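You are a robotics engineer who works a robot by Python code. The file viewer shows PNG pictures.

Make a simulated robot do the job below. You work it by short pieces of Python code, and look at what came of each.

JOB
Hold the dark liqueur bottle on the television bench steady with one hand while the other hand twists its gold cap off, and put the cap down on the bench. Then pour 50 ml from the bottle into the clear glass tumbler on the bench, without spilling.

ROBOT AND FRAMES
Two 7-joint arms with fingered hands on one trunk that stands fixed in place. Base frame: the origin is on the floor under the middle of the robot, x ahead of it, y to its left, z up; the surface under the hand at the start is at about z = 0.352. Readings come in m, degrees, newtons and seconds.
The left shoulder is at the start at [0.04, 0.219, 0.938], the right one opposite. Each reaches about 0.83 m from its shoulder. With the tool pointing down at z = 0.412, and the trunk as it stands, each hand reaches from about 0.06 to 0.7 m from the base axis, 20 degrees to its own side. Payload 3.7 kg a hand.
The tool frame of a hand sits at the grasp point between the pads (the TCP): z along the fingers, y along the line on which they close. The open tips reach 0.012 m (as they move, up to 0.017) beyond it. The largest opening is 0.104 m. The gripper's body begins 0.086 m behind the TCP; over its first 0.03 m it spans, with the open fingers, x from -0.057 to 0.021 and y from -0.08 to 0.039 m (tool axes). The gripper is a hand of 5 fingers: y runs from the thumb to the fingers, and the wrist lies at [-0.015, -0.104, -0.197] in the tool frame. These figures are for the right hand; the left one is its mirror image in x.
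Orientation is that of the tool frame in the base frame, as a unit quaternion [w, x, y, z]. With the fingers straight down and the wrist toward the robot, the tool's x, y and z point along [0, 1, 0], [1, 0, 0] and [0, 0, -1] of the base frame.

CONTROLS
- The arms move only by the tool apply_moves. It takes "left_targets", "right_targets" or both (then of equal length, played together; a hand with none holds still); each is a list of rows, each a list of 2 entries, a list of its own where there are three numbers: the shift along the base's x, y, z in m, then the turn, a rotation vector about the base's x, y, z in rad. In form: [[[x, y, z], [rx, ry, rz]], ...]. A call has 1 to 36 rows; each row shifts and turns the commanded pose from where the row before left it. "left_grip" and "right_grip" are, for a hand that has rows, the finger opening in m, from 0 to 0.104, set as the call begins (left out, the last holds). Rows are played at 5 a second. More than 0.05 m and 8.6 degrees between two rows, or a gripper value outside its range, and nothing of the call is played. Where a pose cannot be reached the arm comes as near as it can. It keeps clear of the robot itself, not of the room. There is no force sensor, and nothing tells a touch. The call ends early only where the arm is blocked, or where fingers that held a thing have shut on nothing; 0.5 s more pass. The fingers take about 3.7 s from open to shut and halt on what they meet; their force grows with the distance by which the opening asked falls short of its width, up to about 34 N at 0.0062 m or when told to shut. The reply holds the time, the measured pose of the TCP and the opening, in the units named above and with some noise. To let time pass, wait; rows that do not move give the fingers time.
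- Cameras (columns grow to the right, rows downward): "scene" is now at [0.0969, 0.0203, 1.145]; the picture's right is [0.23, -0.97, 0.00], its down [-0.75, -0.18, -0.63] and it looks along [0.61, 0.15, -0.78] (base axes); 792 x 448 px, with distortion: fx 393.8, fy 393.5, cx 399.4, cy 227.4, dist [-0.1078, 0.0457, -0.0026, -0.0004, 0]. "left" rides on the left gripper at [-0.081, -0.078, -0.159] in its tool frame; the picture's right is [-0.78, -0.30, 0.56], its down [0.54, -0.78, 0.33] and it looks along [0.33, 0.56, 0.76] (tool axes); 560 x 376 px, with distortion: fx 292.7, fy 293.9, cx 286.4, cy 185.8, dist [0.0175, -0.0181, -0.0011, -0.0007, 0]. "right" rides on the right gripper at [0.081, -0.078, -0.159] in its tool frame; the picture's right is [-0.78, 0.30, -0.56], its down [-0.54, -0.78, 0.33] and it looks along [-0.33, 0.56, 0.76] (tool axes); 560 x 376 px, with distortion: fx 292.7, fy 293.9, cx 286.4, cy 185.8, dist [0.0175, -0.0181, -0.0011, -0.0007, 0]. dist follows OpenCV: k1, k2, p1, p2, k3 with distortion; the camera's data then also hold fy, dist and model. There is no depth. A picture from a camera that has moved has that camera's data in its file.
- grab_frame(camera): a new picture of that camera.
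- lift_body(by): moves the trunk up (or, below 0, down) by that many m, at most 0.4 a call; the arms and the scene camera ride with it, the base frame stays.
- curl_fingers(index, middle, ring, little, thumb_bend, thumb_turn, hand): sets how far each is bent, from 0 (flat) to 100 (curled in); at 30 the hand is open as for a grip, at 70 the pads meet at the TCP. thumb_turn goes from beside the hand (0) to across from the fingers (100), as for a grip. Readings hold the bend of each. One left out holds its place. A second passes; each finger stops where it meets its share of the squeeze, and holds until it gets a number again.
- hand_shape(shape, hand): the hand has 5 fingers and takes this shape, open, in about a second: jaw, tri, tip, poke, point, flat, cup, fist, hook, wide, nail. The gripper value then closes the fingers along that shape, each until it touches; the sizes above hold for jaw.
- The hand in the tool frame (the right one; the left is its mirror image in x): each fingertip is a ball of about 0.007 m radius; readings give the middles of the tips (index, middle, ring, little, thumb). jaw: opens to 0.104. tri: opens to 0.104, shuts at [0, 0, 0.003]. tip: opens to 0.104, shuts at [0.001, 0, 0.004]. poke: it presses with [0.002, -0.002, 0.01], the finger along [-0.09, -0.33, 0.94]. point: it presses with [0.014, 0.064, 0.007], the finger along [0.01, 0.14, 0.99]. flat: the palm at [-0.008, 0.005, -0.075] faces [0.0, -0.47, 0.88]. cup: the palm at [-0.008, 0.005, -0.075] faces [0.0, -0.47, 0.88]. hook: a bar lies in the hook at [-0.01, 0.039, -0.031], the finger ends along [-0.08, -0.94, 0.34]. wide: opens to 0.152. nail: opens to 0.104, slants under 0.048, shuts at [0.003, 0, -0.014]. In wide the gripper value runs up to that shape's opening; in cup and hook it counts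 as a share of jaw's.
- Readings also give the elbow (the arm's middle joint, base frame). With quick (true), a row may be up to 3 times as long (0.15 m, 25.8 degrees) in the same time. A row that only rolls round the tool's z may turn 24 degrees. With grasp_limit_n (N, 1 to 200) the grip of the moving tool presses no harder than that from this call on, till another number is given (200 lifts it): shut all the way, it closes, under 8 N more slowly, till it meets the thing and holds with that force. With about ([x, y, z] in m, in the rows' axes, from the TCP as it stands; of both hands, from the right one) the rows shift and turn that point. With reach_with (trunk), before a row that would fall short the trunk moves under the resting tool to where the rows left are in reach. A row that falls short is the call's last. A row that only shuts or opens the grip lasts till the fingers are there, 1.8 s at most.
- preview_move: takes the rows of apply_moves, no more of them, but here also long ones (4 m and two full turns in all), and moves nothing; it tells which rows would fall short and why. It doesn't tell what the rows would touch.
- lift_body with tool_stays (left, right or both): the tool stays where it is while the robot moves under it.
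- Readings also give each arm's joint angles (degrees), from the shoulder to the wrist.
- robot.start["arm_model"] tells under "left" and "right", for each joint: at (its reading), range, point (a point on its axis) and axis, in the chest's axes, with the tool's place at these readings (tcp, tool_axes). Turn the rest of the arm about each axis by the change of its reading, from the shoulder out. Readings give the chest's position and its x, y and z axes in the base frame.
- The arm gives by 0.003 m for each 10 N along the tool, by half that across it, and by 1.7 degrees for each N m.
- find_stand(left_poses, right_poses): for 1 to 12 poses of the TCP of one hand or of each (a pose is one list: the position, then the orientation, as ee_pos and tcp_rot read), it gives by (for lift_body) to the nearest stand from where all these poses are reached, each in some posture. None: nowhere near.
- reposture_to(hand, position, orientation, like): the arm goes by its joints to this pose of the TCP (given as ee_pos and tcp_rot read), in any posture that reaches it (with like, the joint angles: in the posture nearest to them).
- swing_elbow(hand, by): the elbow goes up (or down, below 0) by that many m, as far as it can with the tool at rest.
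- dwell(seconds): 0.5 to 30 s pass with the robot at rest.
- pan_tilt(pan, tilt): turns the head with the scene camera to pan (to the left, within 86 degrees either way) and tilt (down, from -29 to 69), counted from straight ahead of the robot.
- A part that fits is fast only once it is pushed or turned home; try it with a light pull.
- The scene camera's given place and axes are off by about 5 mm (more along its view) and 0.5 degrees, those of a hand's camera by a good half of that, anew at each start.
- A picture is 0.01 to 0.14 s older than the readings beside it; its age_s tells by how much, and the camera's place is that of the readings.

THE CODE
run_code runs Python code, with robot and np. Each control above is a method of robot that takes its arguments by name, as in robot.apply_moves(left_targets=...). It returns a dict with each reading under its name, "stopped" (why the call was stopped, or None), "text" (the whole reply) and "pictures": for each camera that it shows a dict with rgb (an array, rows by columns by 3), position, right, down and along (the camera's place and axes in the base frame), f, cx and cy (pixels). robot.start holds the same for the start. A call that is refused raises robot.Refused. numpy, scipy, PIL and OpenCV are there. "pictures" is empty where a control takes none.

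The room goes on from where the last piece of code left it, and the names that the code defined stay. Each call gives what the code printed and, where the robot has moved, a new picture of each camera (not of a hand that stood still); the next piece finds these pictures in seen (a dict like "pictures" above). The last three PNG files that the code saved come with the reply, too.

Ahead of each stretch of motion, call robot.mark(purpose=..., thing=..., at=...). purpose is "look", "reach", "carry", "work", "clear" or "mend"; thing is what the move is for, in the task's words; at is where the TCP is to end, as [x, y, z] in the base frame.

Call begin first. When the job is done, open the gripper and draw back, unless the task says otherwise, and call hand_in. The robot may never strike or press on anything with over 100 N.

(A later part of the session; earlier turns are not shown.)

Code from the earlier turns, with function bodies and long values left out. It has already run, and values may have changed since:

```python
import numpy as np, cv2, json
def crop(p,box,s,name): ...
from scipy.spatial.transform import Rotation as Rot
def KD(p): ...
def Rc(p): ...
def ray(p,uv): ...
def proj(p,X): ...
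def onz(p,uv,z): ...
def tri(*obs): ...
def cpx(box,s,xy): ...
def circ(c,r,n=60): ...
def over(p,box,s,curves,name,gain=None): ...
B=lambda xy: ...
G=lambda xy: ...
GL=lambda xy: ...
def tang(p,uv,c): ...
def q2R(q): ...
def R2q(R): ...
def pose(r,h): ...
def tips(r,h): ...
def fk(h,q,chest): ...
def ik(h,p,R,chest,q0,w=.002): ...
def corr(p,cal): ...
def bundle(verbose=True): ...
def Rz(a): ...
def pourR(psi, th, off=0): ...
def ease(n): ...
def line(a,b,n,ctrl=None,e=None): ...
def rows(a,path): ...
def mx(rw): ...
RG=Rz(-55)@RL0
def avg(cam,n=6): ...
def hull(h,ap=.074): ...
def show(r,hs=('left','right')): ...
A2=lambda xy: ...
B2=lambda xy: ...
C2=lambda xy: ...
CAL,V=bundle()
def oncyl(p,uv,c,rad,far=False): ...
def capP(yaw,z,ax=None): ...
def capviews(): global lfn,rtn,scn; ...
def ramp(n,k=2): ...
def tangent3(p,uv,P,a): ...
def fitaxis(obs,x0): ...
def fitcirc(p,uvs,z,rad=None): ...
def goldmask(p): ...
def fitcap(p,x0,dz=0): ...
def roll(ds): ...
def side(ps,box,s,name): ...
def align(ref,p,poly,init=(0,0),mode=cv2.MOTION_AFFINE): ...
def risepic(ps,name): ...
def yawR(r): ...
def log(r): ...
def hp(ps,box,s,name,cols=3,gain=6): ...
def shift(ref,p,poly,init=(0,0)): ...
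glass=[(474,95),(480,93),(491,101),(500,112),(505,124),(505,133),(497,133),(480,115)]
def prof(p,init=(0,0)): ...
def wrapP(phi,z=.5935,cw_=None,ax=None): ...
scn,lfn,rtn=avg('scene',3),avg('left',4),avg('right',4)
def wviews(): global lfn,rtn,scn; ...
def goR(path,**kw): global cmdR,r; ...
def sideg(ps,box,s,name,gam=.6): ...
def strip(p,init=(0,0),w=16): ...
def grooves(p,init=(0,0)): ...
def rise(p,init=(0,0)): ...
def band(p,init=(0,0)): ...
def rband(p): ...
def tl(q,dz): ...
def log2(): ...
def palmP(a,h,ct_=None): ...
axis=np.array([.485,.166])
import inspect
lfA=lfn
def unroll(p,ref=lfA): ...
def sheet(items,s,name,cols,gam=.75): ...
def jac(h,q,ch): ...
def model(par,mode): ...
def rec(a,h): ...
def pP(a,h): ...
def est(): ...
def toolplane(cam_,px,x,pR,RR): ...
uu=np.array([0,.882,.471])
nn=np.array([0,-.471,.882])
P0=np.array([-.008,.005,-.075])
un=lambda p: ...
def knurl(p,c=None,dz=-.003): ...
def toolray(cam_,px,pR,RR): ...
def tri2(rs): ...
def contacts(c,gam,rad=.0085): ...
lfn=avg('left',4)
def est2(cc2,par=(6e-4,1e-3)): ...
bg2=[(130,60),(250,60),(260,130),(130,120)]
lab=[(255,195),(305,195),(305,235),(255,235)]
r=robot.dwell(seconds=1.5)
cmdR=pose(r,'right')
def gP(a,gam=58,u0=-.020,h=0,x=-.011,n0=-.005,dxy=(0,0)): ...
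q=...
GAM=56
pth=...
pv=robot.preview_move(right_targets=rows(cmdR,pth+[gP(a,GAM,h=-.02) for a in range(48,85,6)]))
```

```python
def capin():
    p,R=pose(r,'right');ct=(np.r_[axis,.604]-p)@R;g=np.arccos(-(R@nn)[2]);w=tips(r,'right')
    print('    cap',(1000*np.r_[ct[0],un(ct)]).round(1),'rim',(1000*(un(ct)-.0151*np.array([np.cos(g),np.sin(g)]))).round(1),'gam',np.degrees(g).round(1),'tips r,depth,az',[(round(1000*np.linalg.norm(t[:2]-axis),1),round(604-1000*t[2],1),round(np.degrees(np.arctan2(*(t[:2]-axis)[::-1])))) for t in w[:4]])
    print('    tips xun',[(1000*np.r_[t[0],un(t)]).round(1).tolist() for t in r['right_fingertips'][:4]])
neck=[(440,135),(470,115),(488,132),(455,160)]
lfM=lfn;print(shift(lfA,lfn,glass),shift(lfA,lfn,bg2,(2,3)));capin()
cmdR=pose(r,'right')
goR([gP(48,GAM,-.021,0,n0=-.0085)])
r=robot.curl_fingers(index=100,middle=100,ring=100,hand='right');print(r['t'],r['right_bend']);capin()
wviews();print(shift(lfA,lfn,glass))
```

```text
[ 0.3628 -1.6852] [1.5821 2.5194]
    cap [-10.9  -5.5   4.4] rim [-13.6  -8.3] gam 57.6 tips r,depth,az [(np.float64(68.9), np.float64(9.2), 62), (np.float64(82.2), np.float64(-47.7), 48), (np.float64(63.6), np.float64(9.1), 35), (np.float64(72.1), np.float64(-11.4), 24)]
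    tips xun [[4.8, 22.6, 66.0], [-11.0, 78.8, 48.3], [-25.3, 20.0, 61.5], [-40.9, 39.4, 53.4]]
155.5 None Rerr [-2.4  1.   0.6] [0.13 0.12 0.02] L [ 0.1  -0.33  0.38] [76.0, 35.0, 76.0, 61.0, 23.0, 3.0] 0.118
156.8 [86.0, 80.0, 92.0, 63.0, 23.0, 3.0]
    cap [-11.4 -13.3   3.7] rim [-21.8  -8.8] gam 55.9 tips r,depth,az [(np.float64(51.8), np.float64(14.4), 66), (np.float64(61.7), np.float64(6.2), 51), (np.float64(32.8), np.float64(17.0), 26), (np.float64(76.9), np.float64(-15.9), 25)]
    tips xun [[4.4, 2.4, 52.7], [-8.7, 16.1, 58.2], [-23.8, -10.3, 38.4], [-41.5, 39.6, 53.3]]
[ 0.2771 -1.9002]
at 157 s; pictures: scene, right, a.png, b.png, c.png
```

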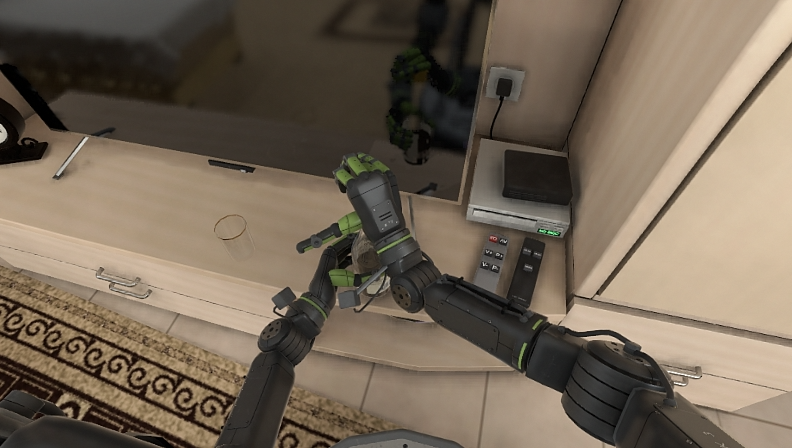

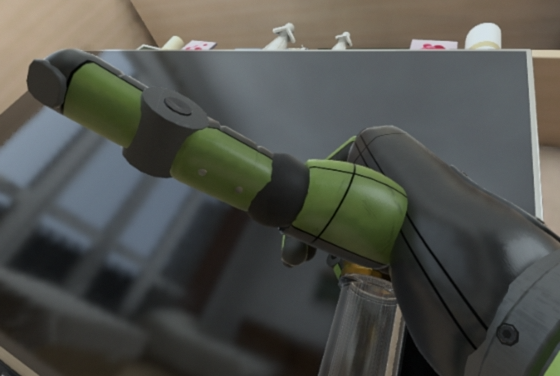

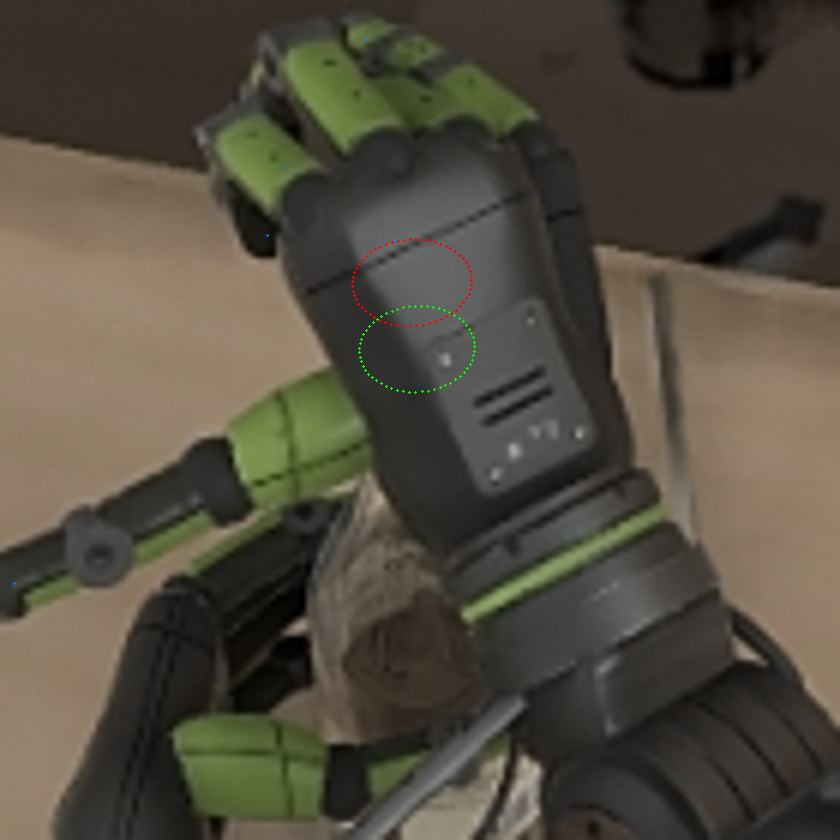

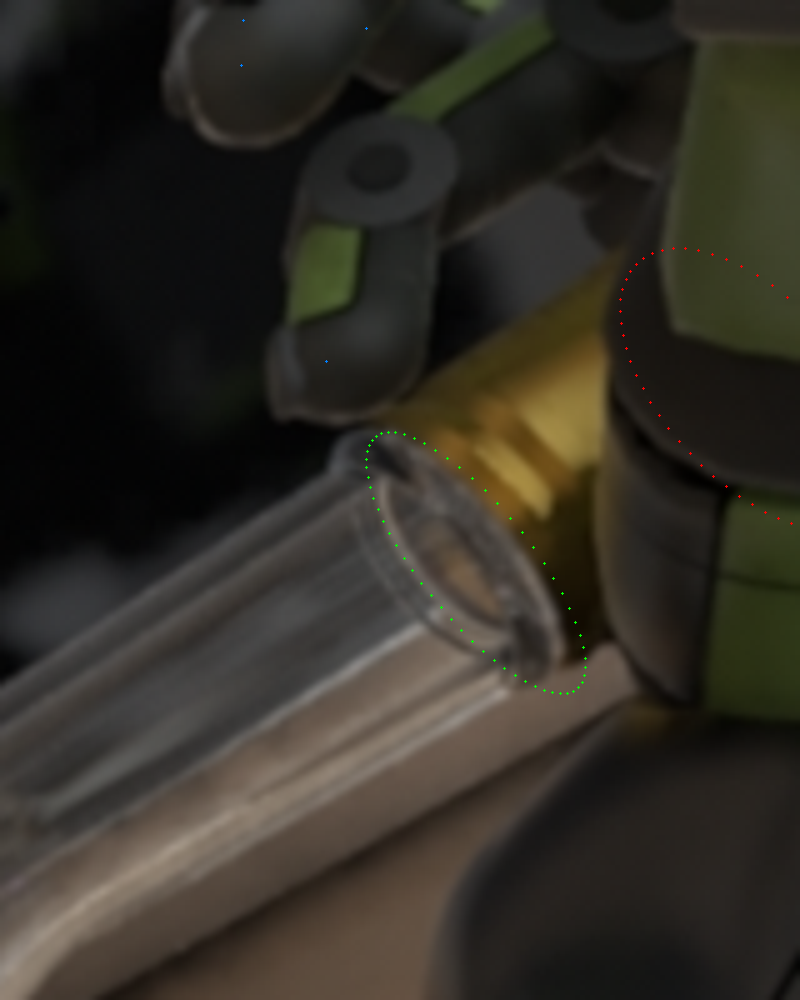

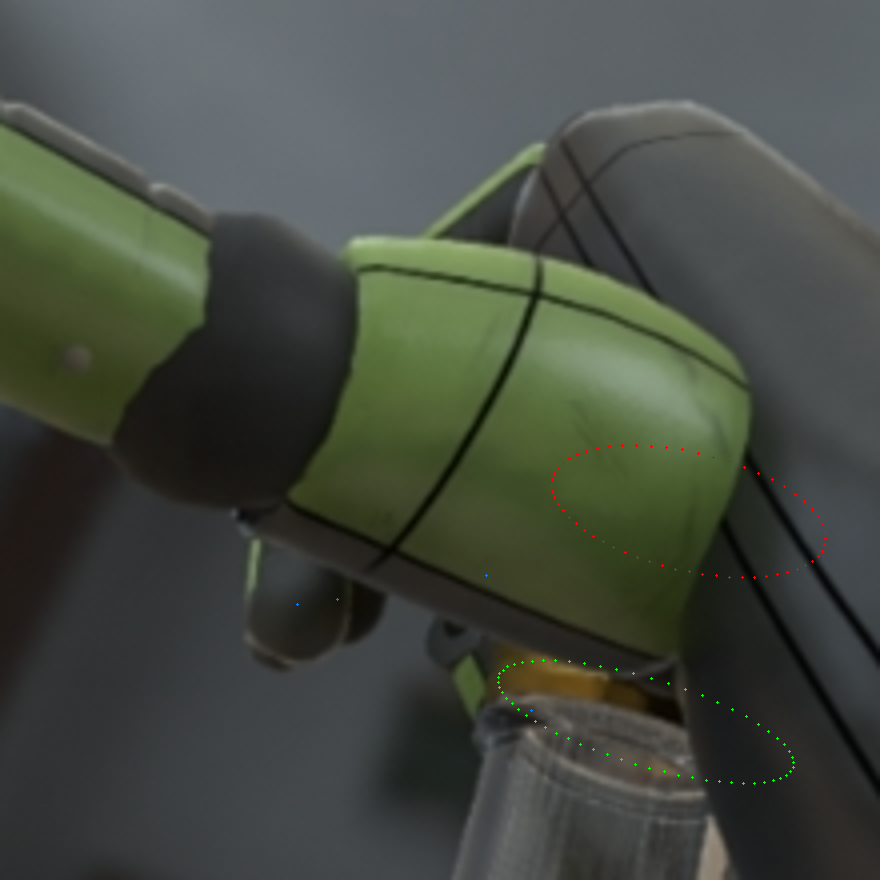

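```python
def st():
    p,R=pose(r,'right');print(r['t'],r['stopped'],'Rerr',((p-cmdR[0])*1000).round(1),np.degrees(Rot.from_matrix(R@cmdR[1].T).as_rotvec()).round(2),'L',np.degrees(Rot.from_matrix(pose(r,'left')[1]@RG.T).as_rotvec()).round(2),r['left_ee_pos'],r['right_bend'])
r=robot.dwell(seconds=1.6);st();capin()
wviews();print(shift(lfA,lfn,glass))
```

```text
158.4 None Rerr [-0.9  1.7  0.9] [-0.12  0.14  0.28] L [ 0.1  -0.33  0.38] [0.4931, 0.16, 0.4487] [97.0, 98.0, 99.0, 60.0, 23.0, 4.0]
    cap [-12.4 -14.    4. ] rim [-22.4  -8.5] gam 55.8 tips r,depth,az [(np.float64(28.8), np.float64(2.1), 84), (np.float64(22.7), np.float64(3.2), 57), (np.float64(21.8), np.float64(5.1), 12), (np.float64(77.1), np.float64(-19.9), 26)]
    tips xun [[4.3, -2.5, 24.6], [-9.0, -4.0, 24.4], [-25.2, -8.2, 21.5], [-41.2, 42.7, 52.0]]
[ 1.8937 -1.1397]
at 158 s; pictures: scene, right, a.png, b.png, c.png
```

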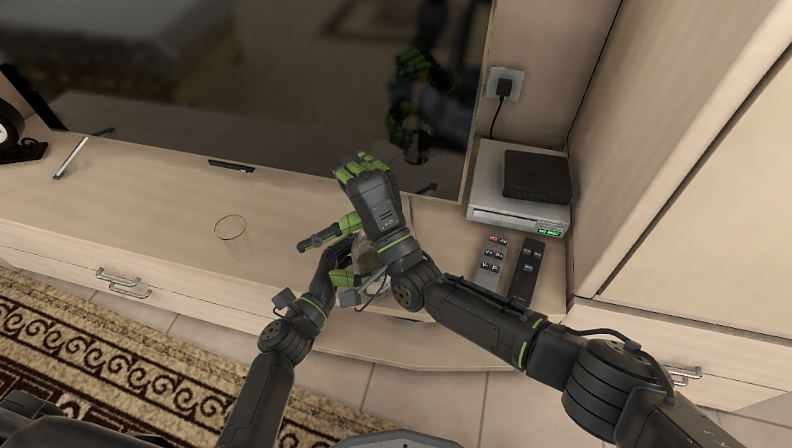

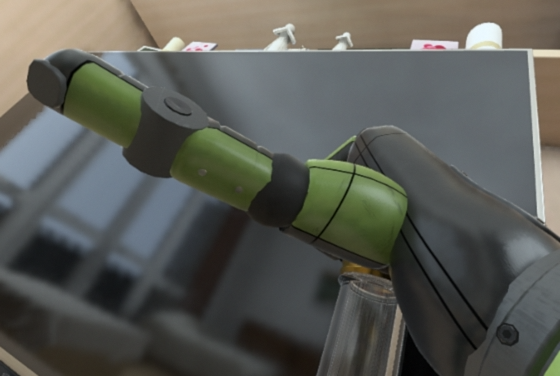

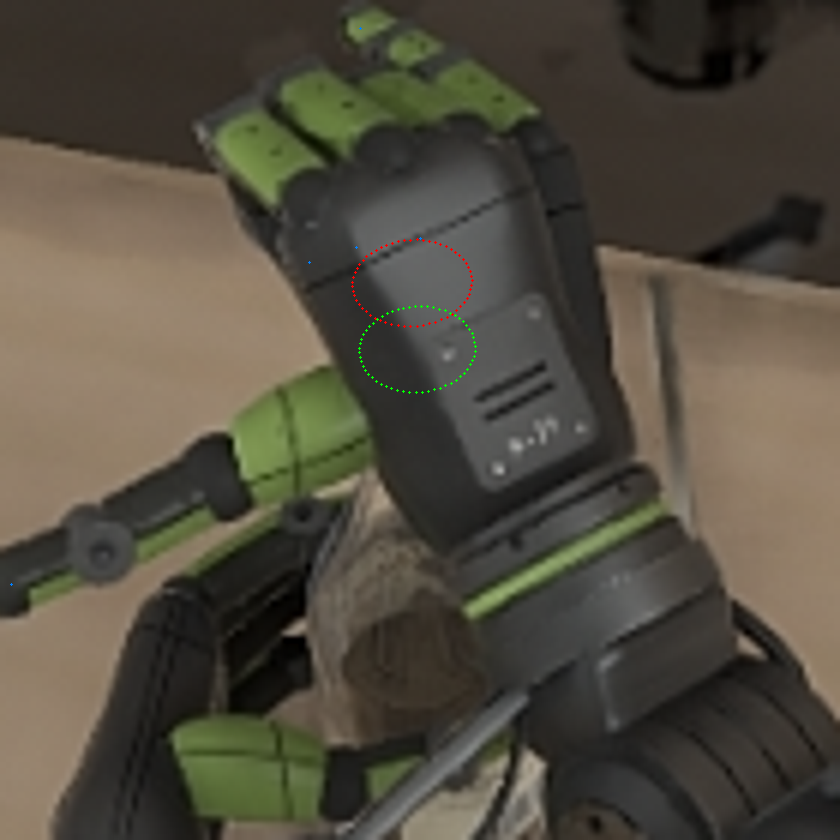

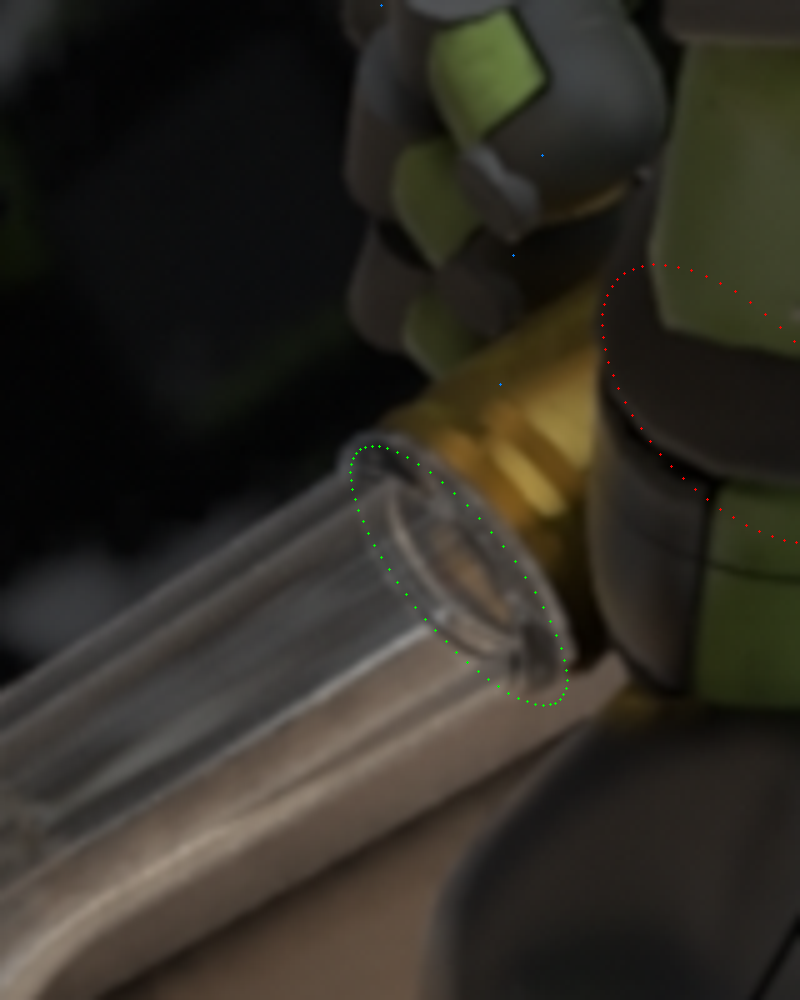

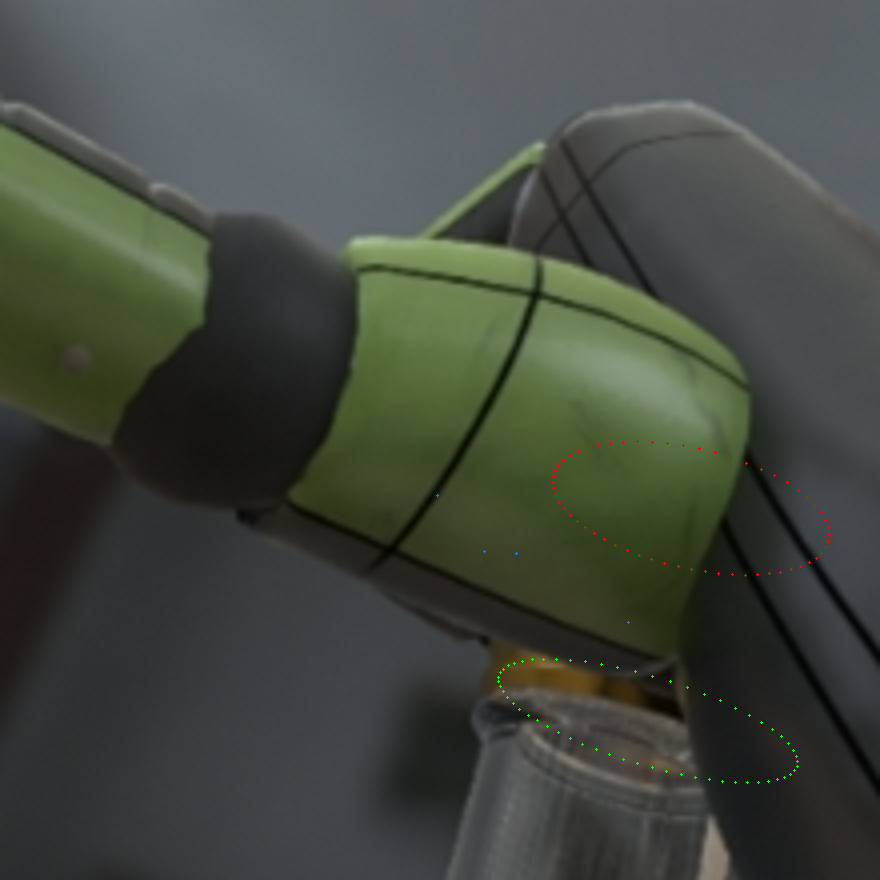

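```python
def wP(a,h,dxy=(0,0)): return gP(a,GAM,-.021,h,n0=-.0085,dxy=dxy)
cc3=P0+(-.010)*uu+.002*nn;cc3[0]=-.012
robot.mark(purpose='work',thing='gold cap',at=[float(v) for v in wP(84,-.005)[0]])
goR([wP(48,-.005),wP(48.5,-.009),wP(50,-.013),wP(52,-.015)]);est2(cc3);capin()
wviews();print(shift(lfA,lfn,glass),shift(lfA,lfn,bg2,(2,3)))
```

```text
159.7 None Rerr [0.9 0.9 9.6] [-1.86  1.11  0.22] L [ 0.18 -0.37  0.46] [100.0, 99.0, 99.0, 64.0, 23.0, 4.0] 0.0957
    W [ 2.33 -0.35 20.79 -0.08] chi2 3.6 cap [-10.6 -11.4   1.5] chest [-0.0019, 0.0, 1.0] [[0.005, -0.0048, -0.057], [-0.0253, -0.0091, -0.0604]]
    cap [-10.6 -11.4   1.5] rim [-20.3 -10.7] gam 53.9 tips r,depth,az [(np.float64(27.0), np.float64(2.2), 88), (np.float64(23.3), np.float64(6.6), 57), (np.float64(23.3), np.float64(5.8), 13), (np.float64(81.1), np.float64(-9.9), 26)]
    tips xun [[5.0, -0.2, 20.5], [-8.5, -3.1, 24.1], [-25.3, -5.6, 19.5], [-46.8, 39.3, 54.4]]
[ 0.0731 -1.5058] [2.0488 3.3161]
at 160 s; pictures: scene, right, a.png, b.png, c.png
```

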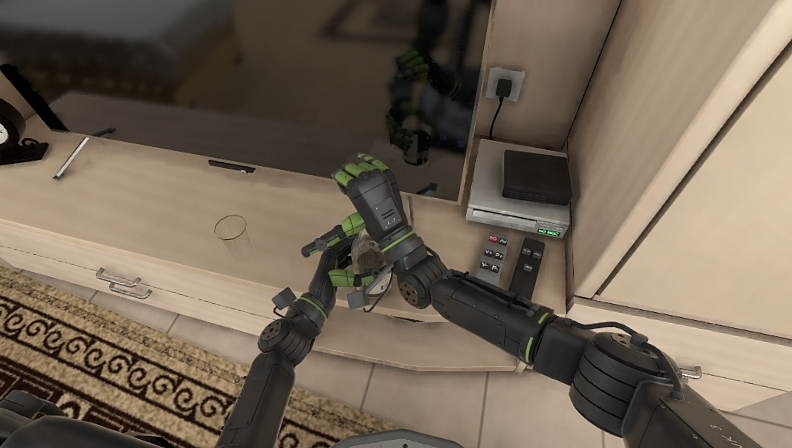

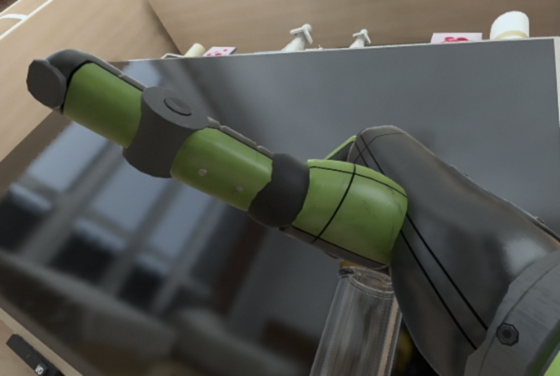

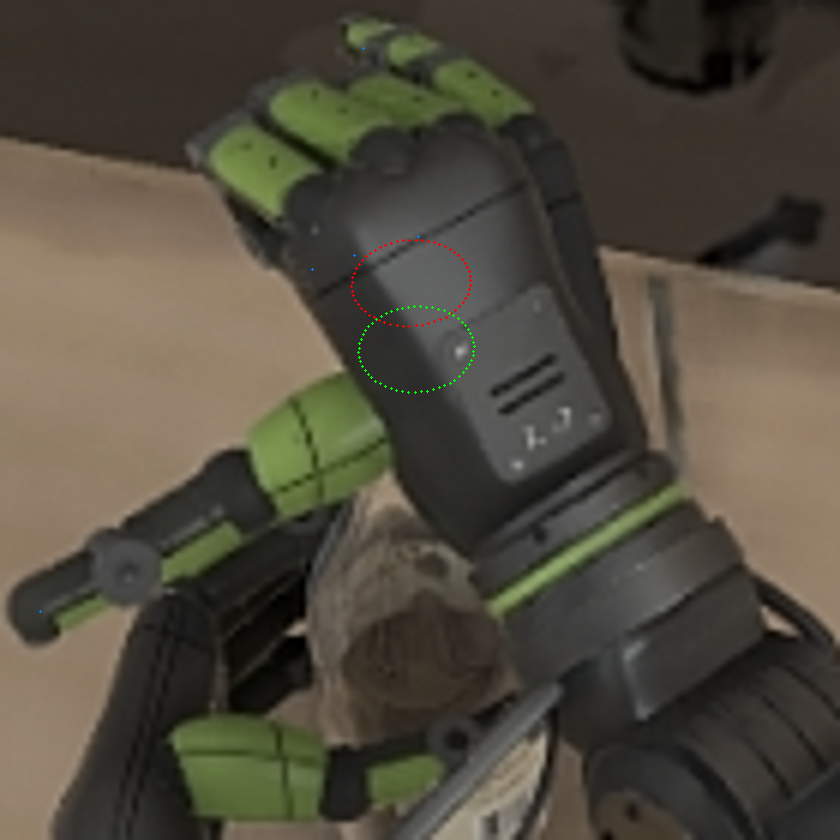

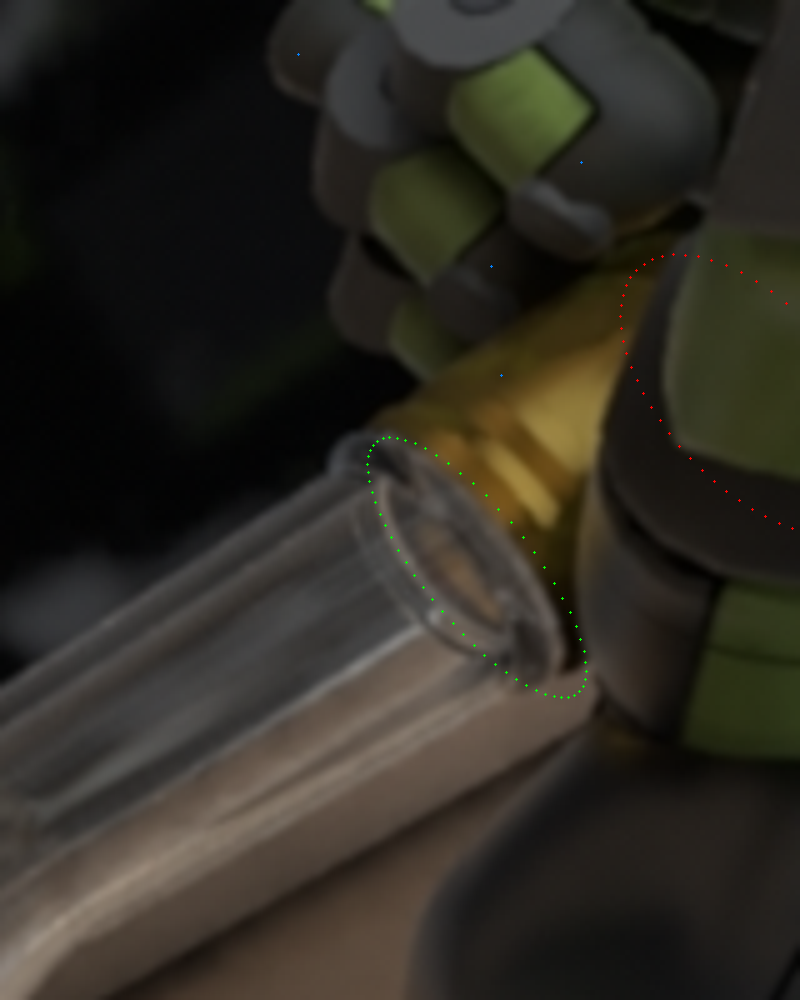

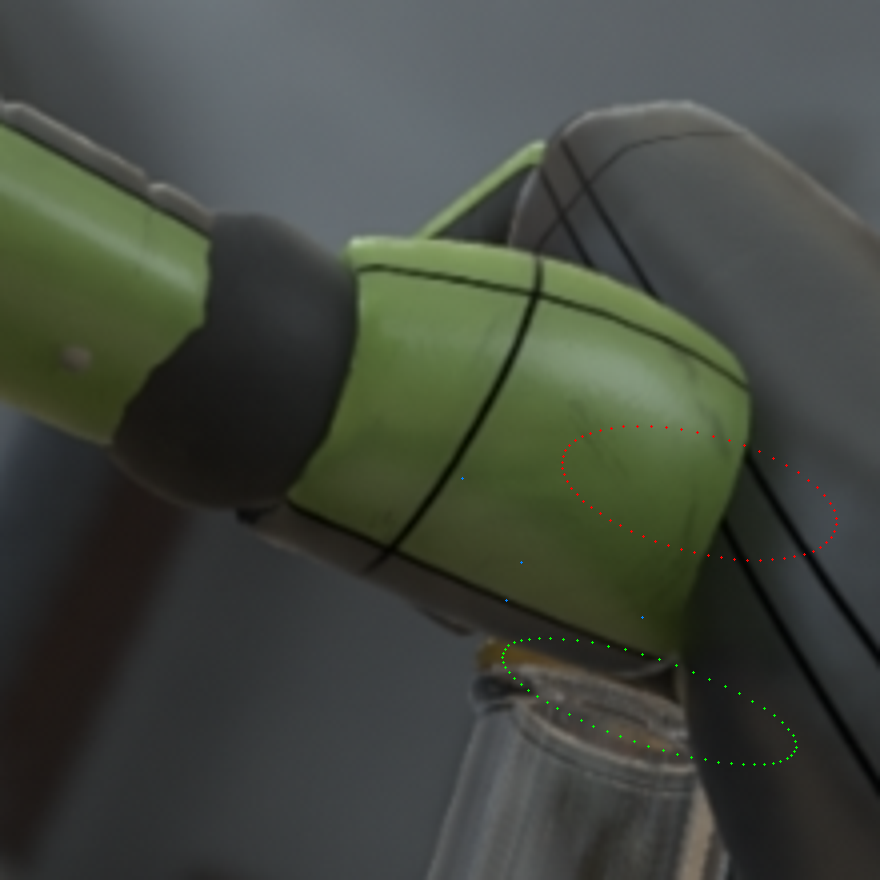

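```python
lfN=lfn
goR([wP(53,-.020),wP(56,-.024),wP(64,-.024),wP(72,-.024),wP(80,-.023)]);est2(cc3);capin()
wviews();print(shift(lfA,lfn,glass),shift(lfA,lfn,bg2,(2,3)),'label',shift(lfA,lfn,lab),'rise',rise(lfN,(-2,-1)),rise(lfn,(-2,-1)))
```

```text
161.2 None Rerr [ 6.8  2.2 14.1] [-3.71 -0.03 -0.06] L [ 0.25 -0.22  0.82] [99.0, 98.0, 98.0, 76.0, 23.0, 4.0] 0.0968
    W [17.61  6.72 31.79 -1.28] chi2 8.4 cap [ -4.8 -11.6  -1.1] chest [-0.0038, -0.0007, 1.0] [[0.0049, -0.0052, -0.0553], [-0.0276, -0.0082, -0.0589]]
    cap [ -4.8 -11.6  -1.1] rim [-20.9 -13.1] gam 52.4 tips r,depth,az [(np.float64(27.5), np.float64(4.9), 101), (np.float64(27.3), np.float64(6.8), 69), (np.float64(31.5), np.float64(6.9), 33), (np.float64(72.4), np.float64(9.1), 47)]
    tips xun [[4.9, 0.3, 22.2], [-10.1, -0.7, 24.3], [-27.6, -4.1, 20.4], [-44.1, 17.9, 52.8]]
[-0.8013 -3.3698] [3.4408 4.8438] label [-0.659  -0.7785] rise -0.25 -0.35000000000000003
at 161 s; pictures: scene, right, a.png, b.png, c.png
```

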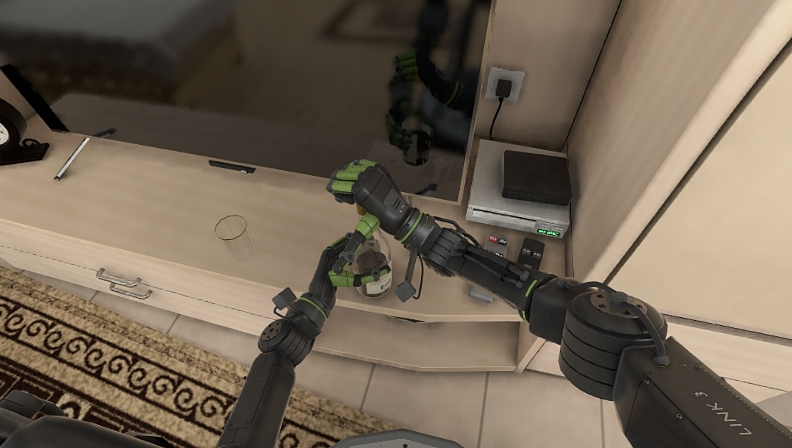

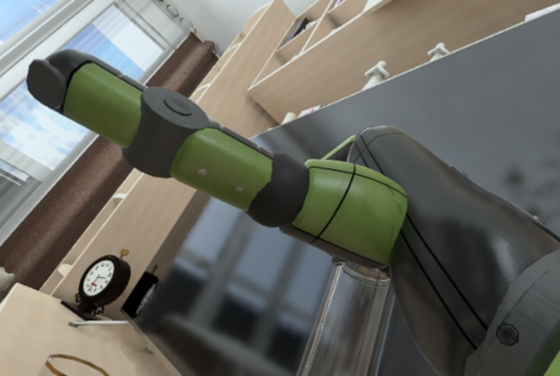

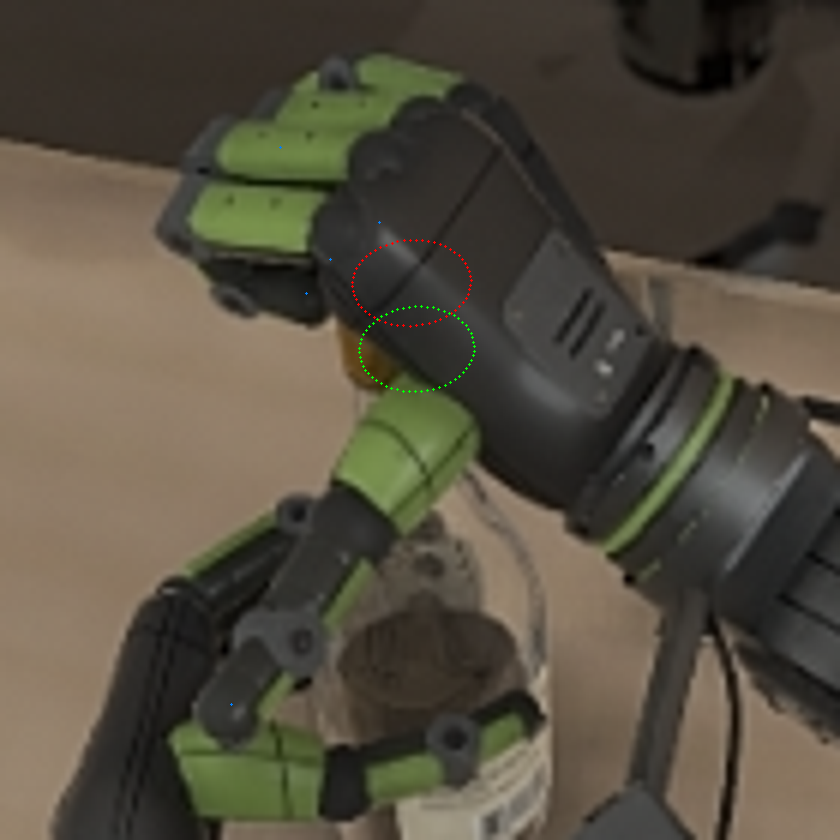

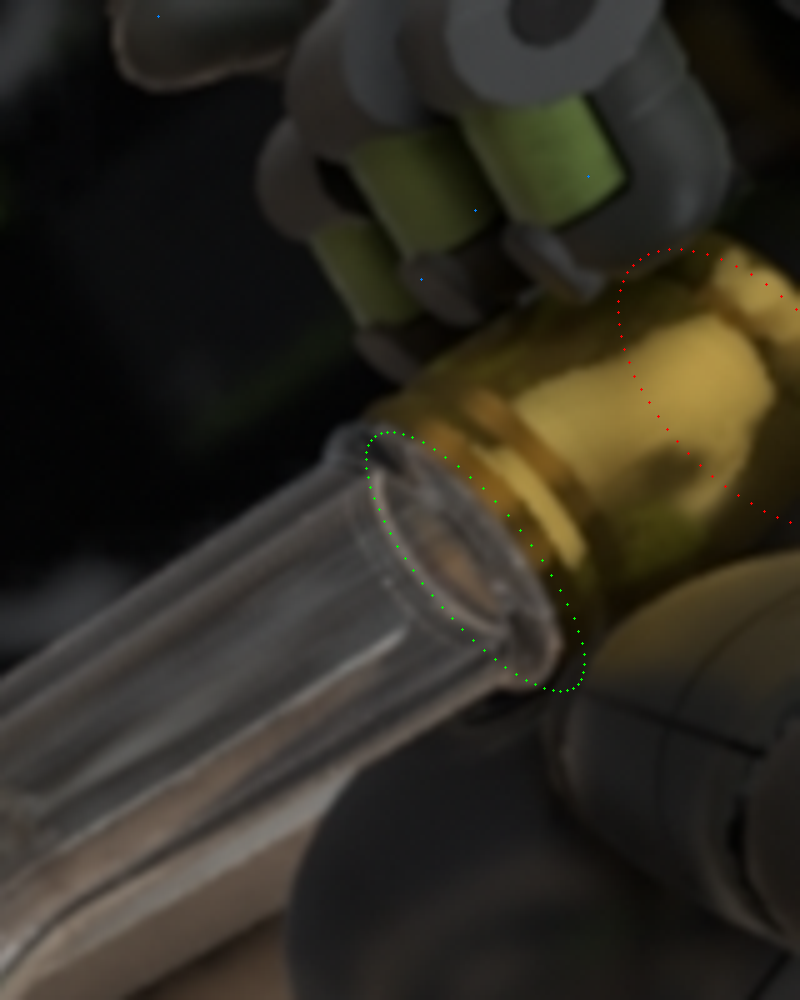

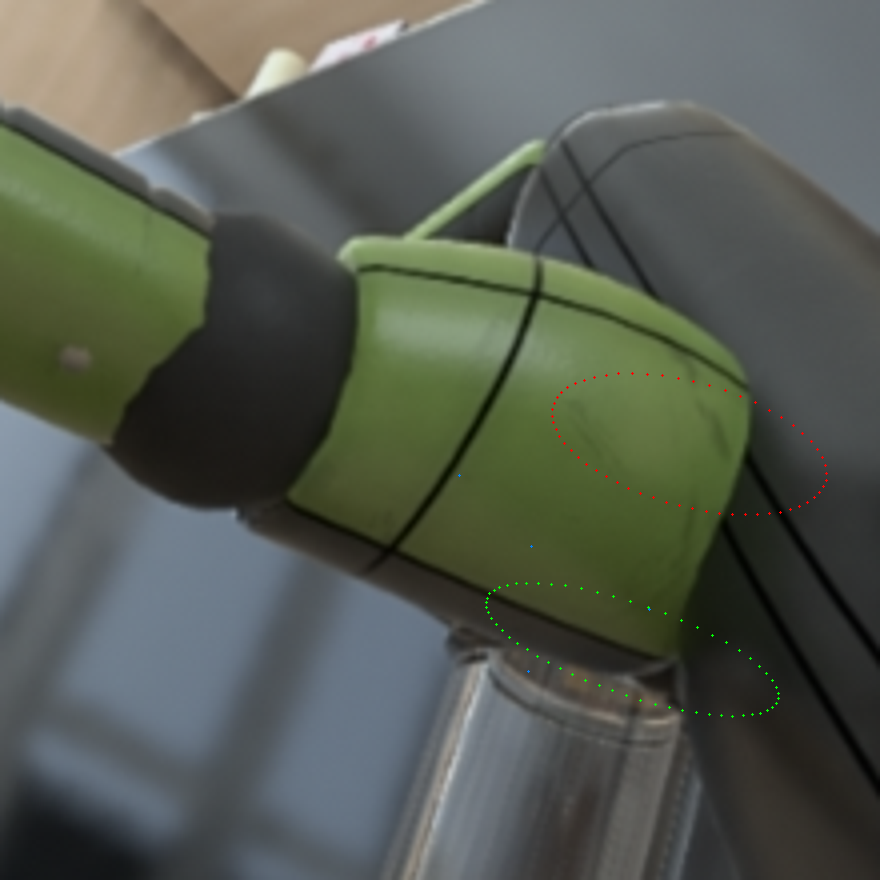

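```python
print(r['right_joint angles'],r['right_elbow'],r['left_ee_pos'])
lfO,rtO=lfn,rtn
robot.mark(purpose='mend',thing='gold cap',at=[float(v) for v in wP(47,.002)[0]])
goR([wP(79,-.012),wP(77,-.002),wP(72,.005),wP(65,.006),wP(58,.006),wP(52,.005),wP(47,.004)]);capin()
print(r['right_joint angles'],r['right_elbow'],r['left_ee_pos'])
r=robot.curl_fingers(middle=96,hand='right');st();capin()
wviews();print(shift(lfA,lfn,glass),shift(lfA,lfn,bg2,(2,3)),'label',shift(lfA,lfn,lab),'rise',rise(lfn,(-2,-1)))
```

```text
[56.1, -9.2, -98.1, 34.0, 41.5, 62.4, 29.0] [0.2959, -0.1485, 0.6619] [0.4928, 0.1612, 0.4506]
163.1 None Rerr [ 0.6 -1.4  1.2] [-0.35  0.27  0.3 ] L [ 0.14 -0.44  0.28] [100.0, 99.0, 100.0, 76.0, 23.0, 5.0] 0.0954
    cap [ -9.2 -17.    7.8] rim [-25.6  -4.7] gam 55.6 tips r,depth,az [(np.float64(24.8), np.float64(-6.1), 85), (np.float64(19.9), np.float64(-5.3), 47), (np.float64(19.1), np.float64(-3.7), -8), (np.float64(66.7), np.float64(-3.4), 16)]
    tips xun [[6.0, -1.0, 20.5], [-9.3, -1.4, 21.2], [-24.9, -7.8, 14.6], [-44.1, 17.9, 52.8]]
[45.5, -4.3, -83.3, 56.1, 66.0, 49.5, -21.4] [0.2669, -0.1748, 0.6147] [0.4942, 0.1583, 0.4492]
164.4 None Rerr [-0.7 -0.8  1.2] [-0.15  0.11  0.41] L [ 0.03 -0.47  0.38] [0.4931, 0.1601, 0.45] [100.0, 96.0, 100.0, 76.0, 23.0, 5.0]
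    cap [-10.4 -16.5   7.9] rim [-25.   -4.6] gam 55.8 tips r,depth,az [(np.float64(25.2), np.float64(-5.8), 88), (np.float64(24.7), np.float64(-0.7), 50), (np.float64(16.4), np.float64(-4.3), -17), (np.float64(65.8), np.float64(-3.3), 17)]
    tips xun [[6.0, -1.0, 20.5], [-9.4, -2.1, 27.9], [-25.3, -9.0, 11.3], [-44.1, 17.9, 52.8]]
[ 1.144  -2.4357] [1.0739 2.7228] label [-0.7531 -0.1882] rise 0.0
at 164 s; pictures: scene, right, a.png, b.png, c.png
```

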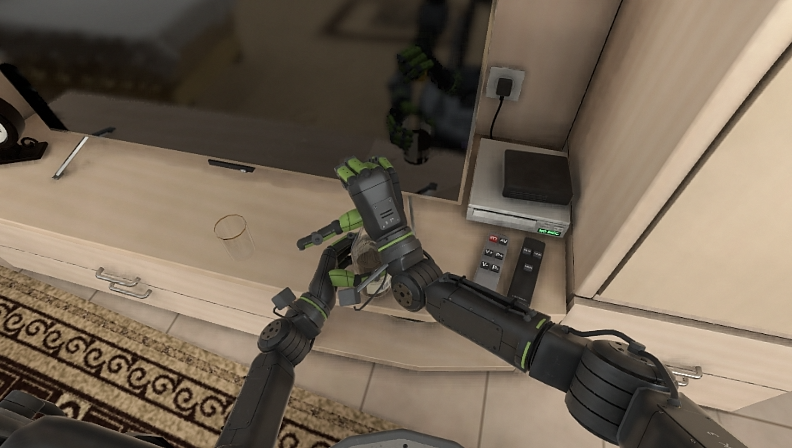

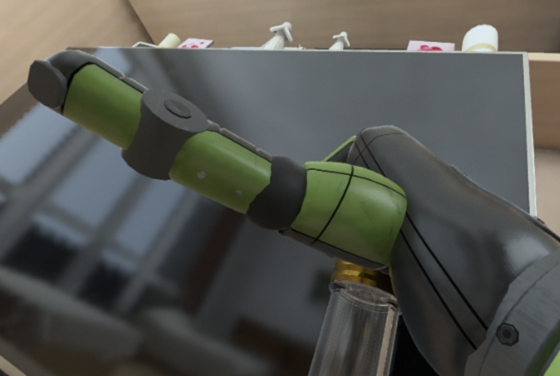

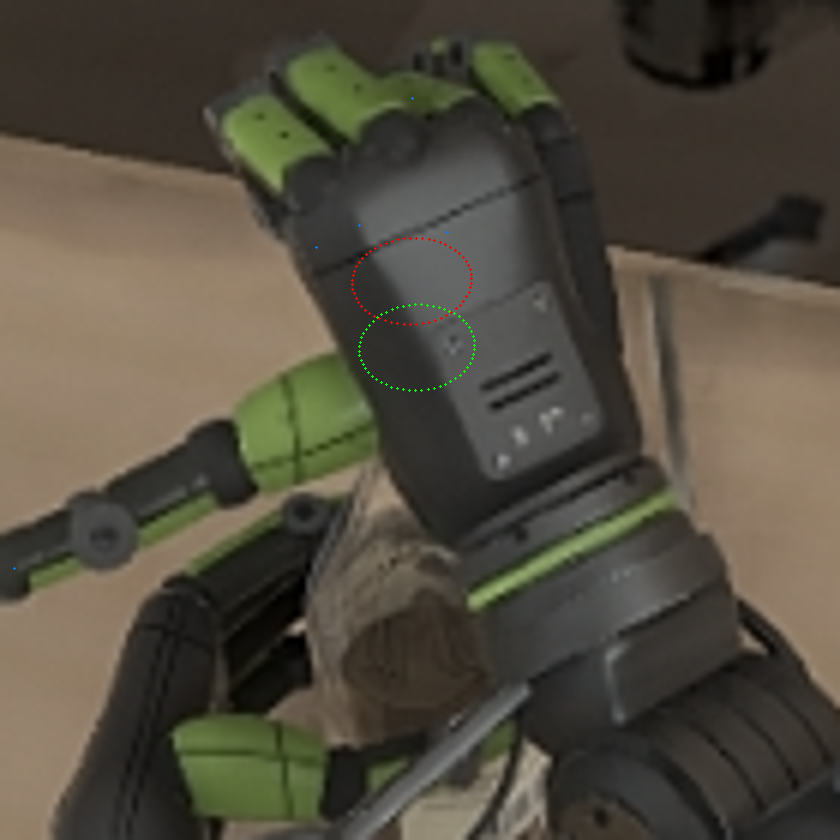

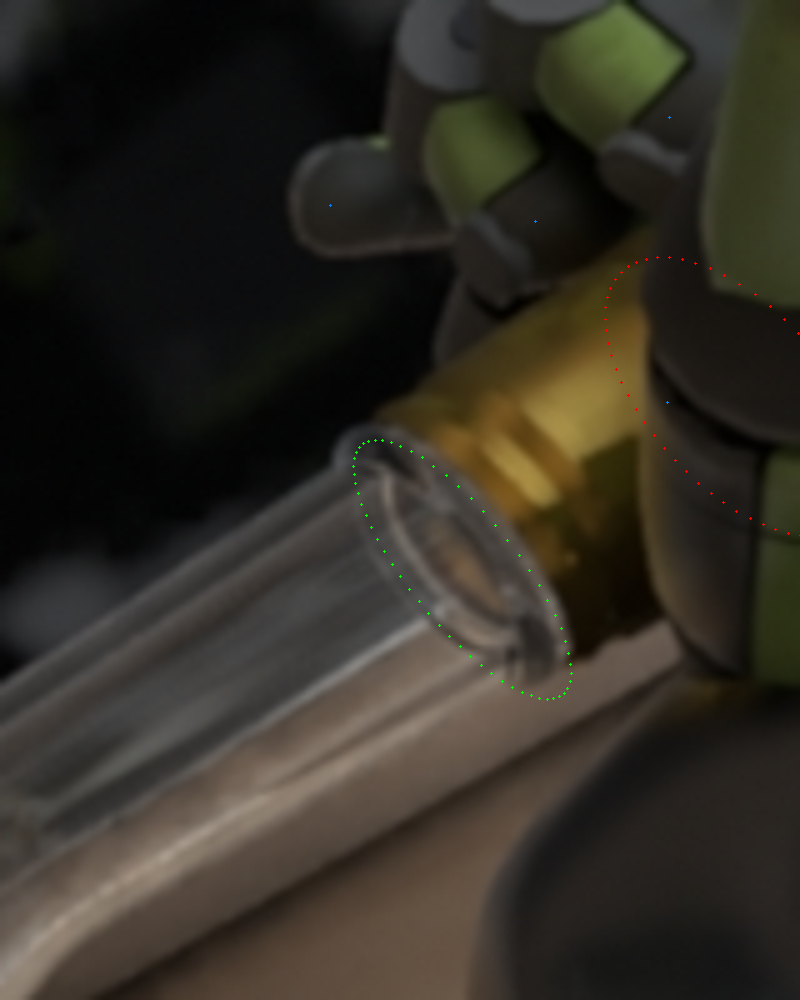

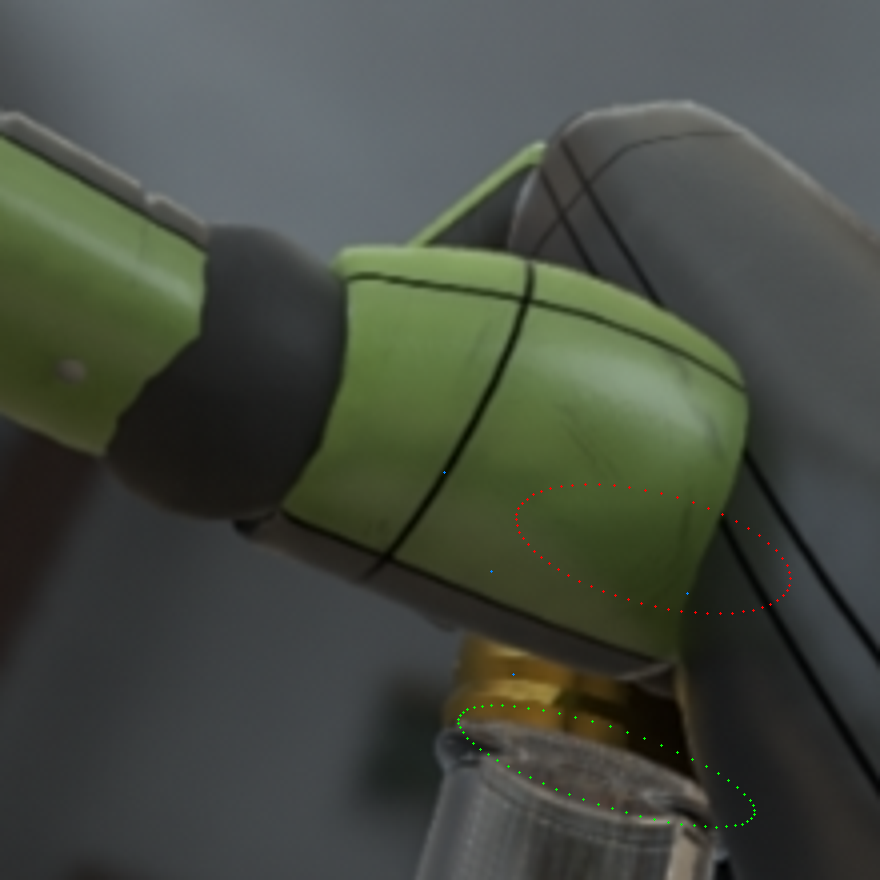

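```python
r=robot.curl_fingers(ring=97,hand='right');st();capin()
scn,lfn,rtn=avg('scene',3),avg('left',4),avg('right',4)
def neckcv(ax): return [circ([*ax,z],.0129) for z in (.54,.555,.57)]
over(corr(rtn,CAL),(290,250,420,376),7,neckcv(axis),'c.png',gain=1.5)
over(corr(lfn,CAL),(380,70,530,200),6,neckcv(axis),'b.png',gain=1.5)
print(rtn['position'],lfn['position'])
```

```text
165.7 None Rerr [-0.3 -0.5  0.3] [-0.08  0.07  0.23] L [ 0.07 -0.4   0.35] [0.4934, 0.1613, 0.4489] [100.0, 96.0, 100.0, 76.0, 23.0, 5.0]
    cap [-10.6 -16.    7. ] rim [-24.4  -5.5] gam 55.9 tips r,depth,az [(np.float64(25.7), np.float64(-4.8), 87), (np.float64(25.1), np.float64(0.3), 50), (np.float64(18.6), np.float64(-3.4), -7), (np.float64(66.1), np.float64(-2.3), 17)]
    tips xun [[6.0, -1.0, 20.5], [-9.4, -2.1, 27.9], [-25.6, -7.0, 14.1], [-44.1, 17.9, 52.8]]
[0.3564 0.1614 0.548 ] [0.3374 0.2441 0.5305]
at 166 s; pictures: scene, c.png, b.png
```

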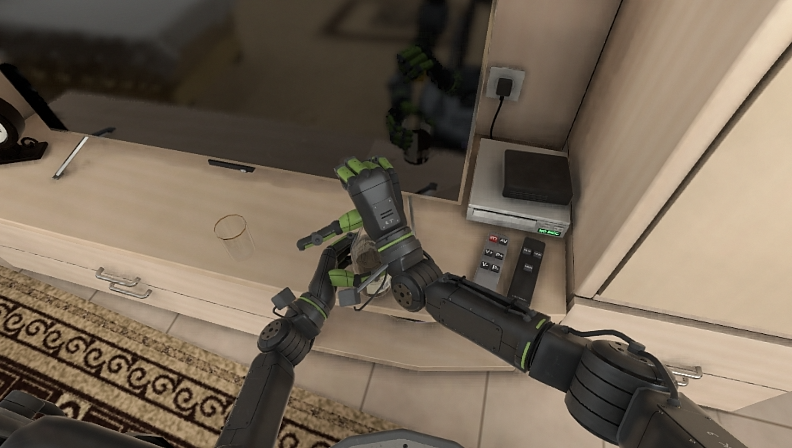

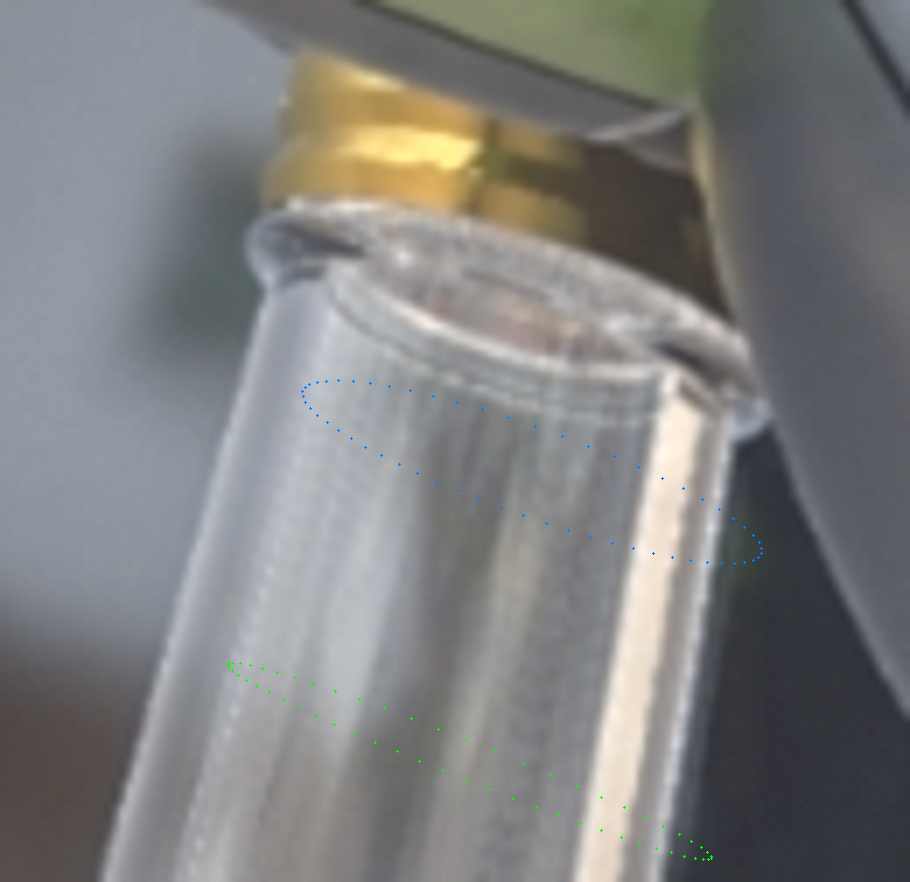

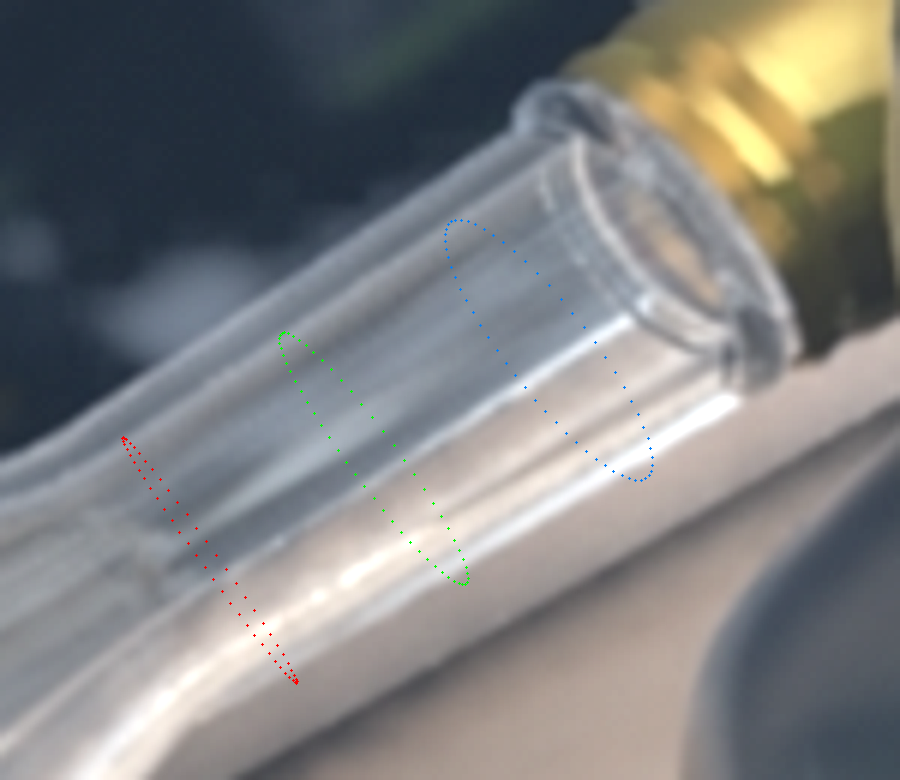

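```python
axis=np.array([.485,.169]);cv=[circ([*axis,.603],.0151),circ([*axis,.579],.0151)]
r=robot.curl_fingers(ring=94,hand='right');st();capin()
GAM=62
def wP(a,h,dxy=(0,0)): return gP(a,GAM,-.016,h,x=-.0105,n0=-.0058,dxy=dxy)
print(wP(47,0)[0]-cmdR[0])
print(robot.preview_move(right_targets=rows(cmdR,[wP(47,0)]+[wP(a,-.028) for a in (47,53,59,65,68,71,74)]))['text'])
```

```text
166.8 None Rerr [-0.3 -0.6  0.2] [-0.16  0.1   0.05] L [ 0.1  -0.33  0.38] [0.4934, 0.1589, 0.4482] [100.0, 96.0, 94.0, 76.0, 23.0, 5.0]
    cap [ -8.7 -14.7   8.9] rim [-23.2  -3.6] gam 55.8 tips r,depth,az [(np.float64(22.7), np.float64(-4.8), 87), (np.float64(22.8), np.float64(0.3), 45), (np.float64(26.0), np.float64(5.6), 10), (np.float64(65.1), np.float64(-2.3), 14)]
    tips xun [[6.0, -1.0, 20.5], [-9.4, -2.1, 27.9], [-24.5, -7.7, 29.1], [-44.1, 17.9, 52.8]]
[-0.0032 -0.0012  0.0026]
every row is in reach
right fingertips at the last pose, as now bent (base frame): [[0.473, 0.187, 0.579], [0.489, 0.19, 0.574], [0.503, 0.184, 0.569], [0.531, 0.21, 0.58], [0.368, 0.19, 0.548]]
at 167 s; pictures: scene
```

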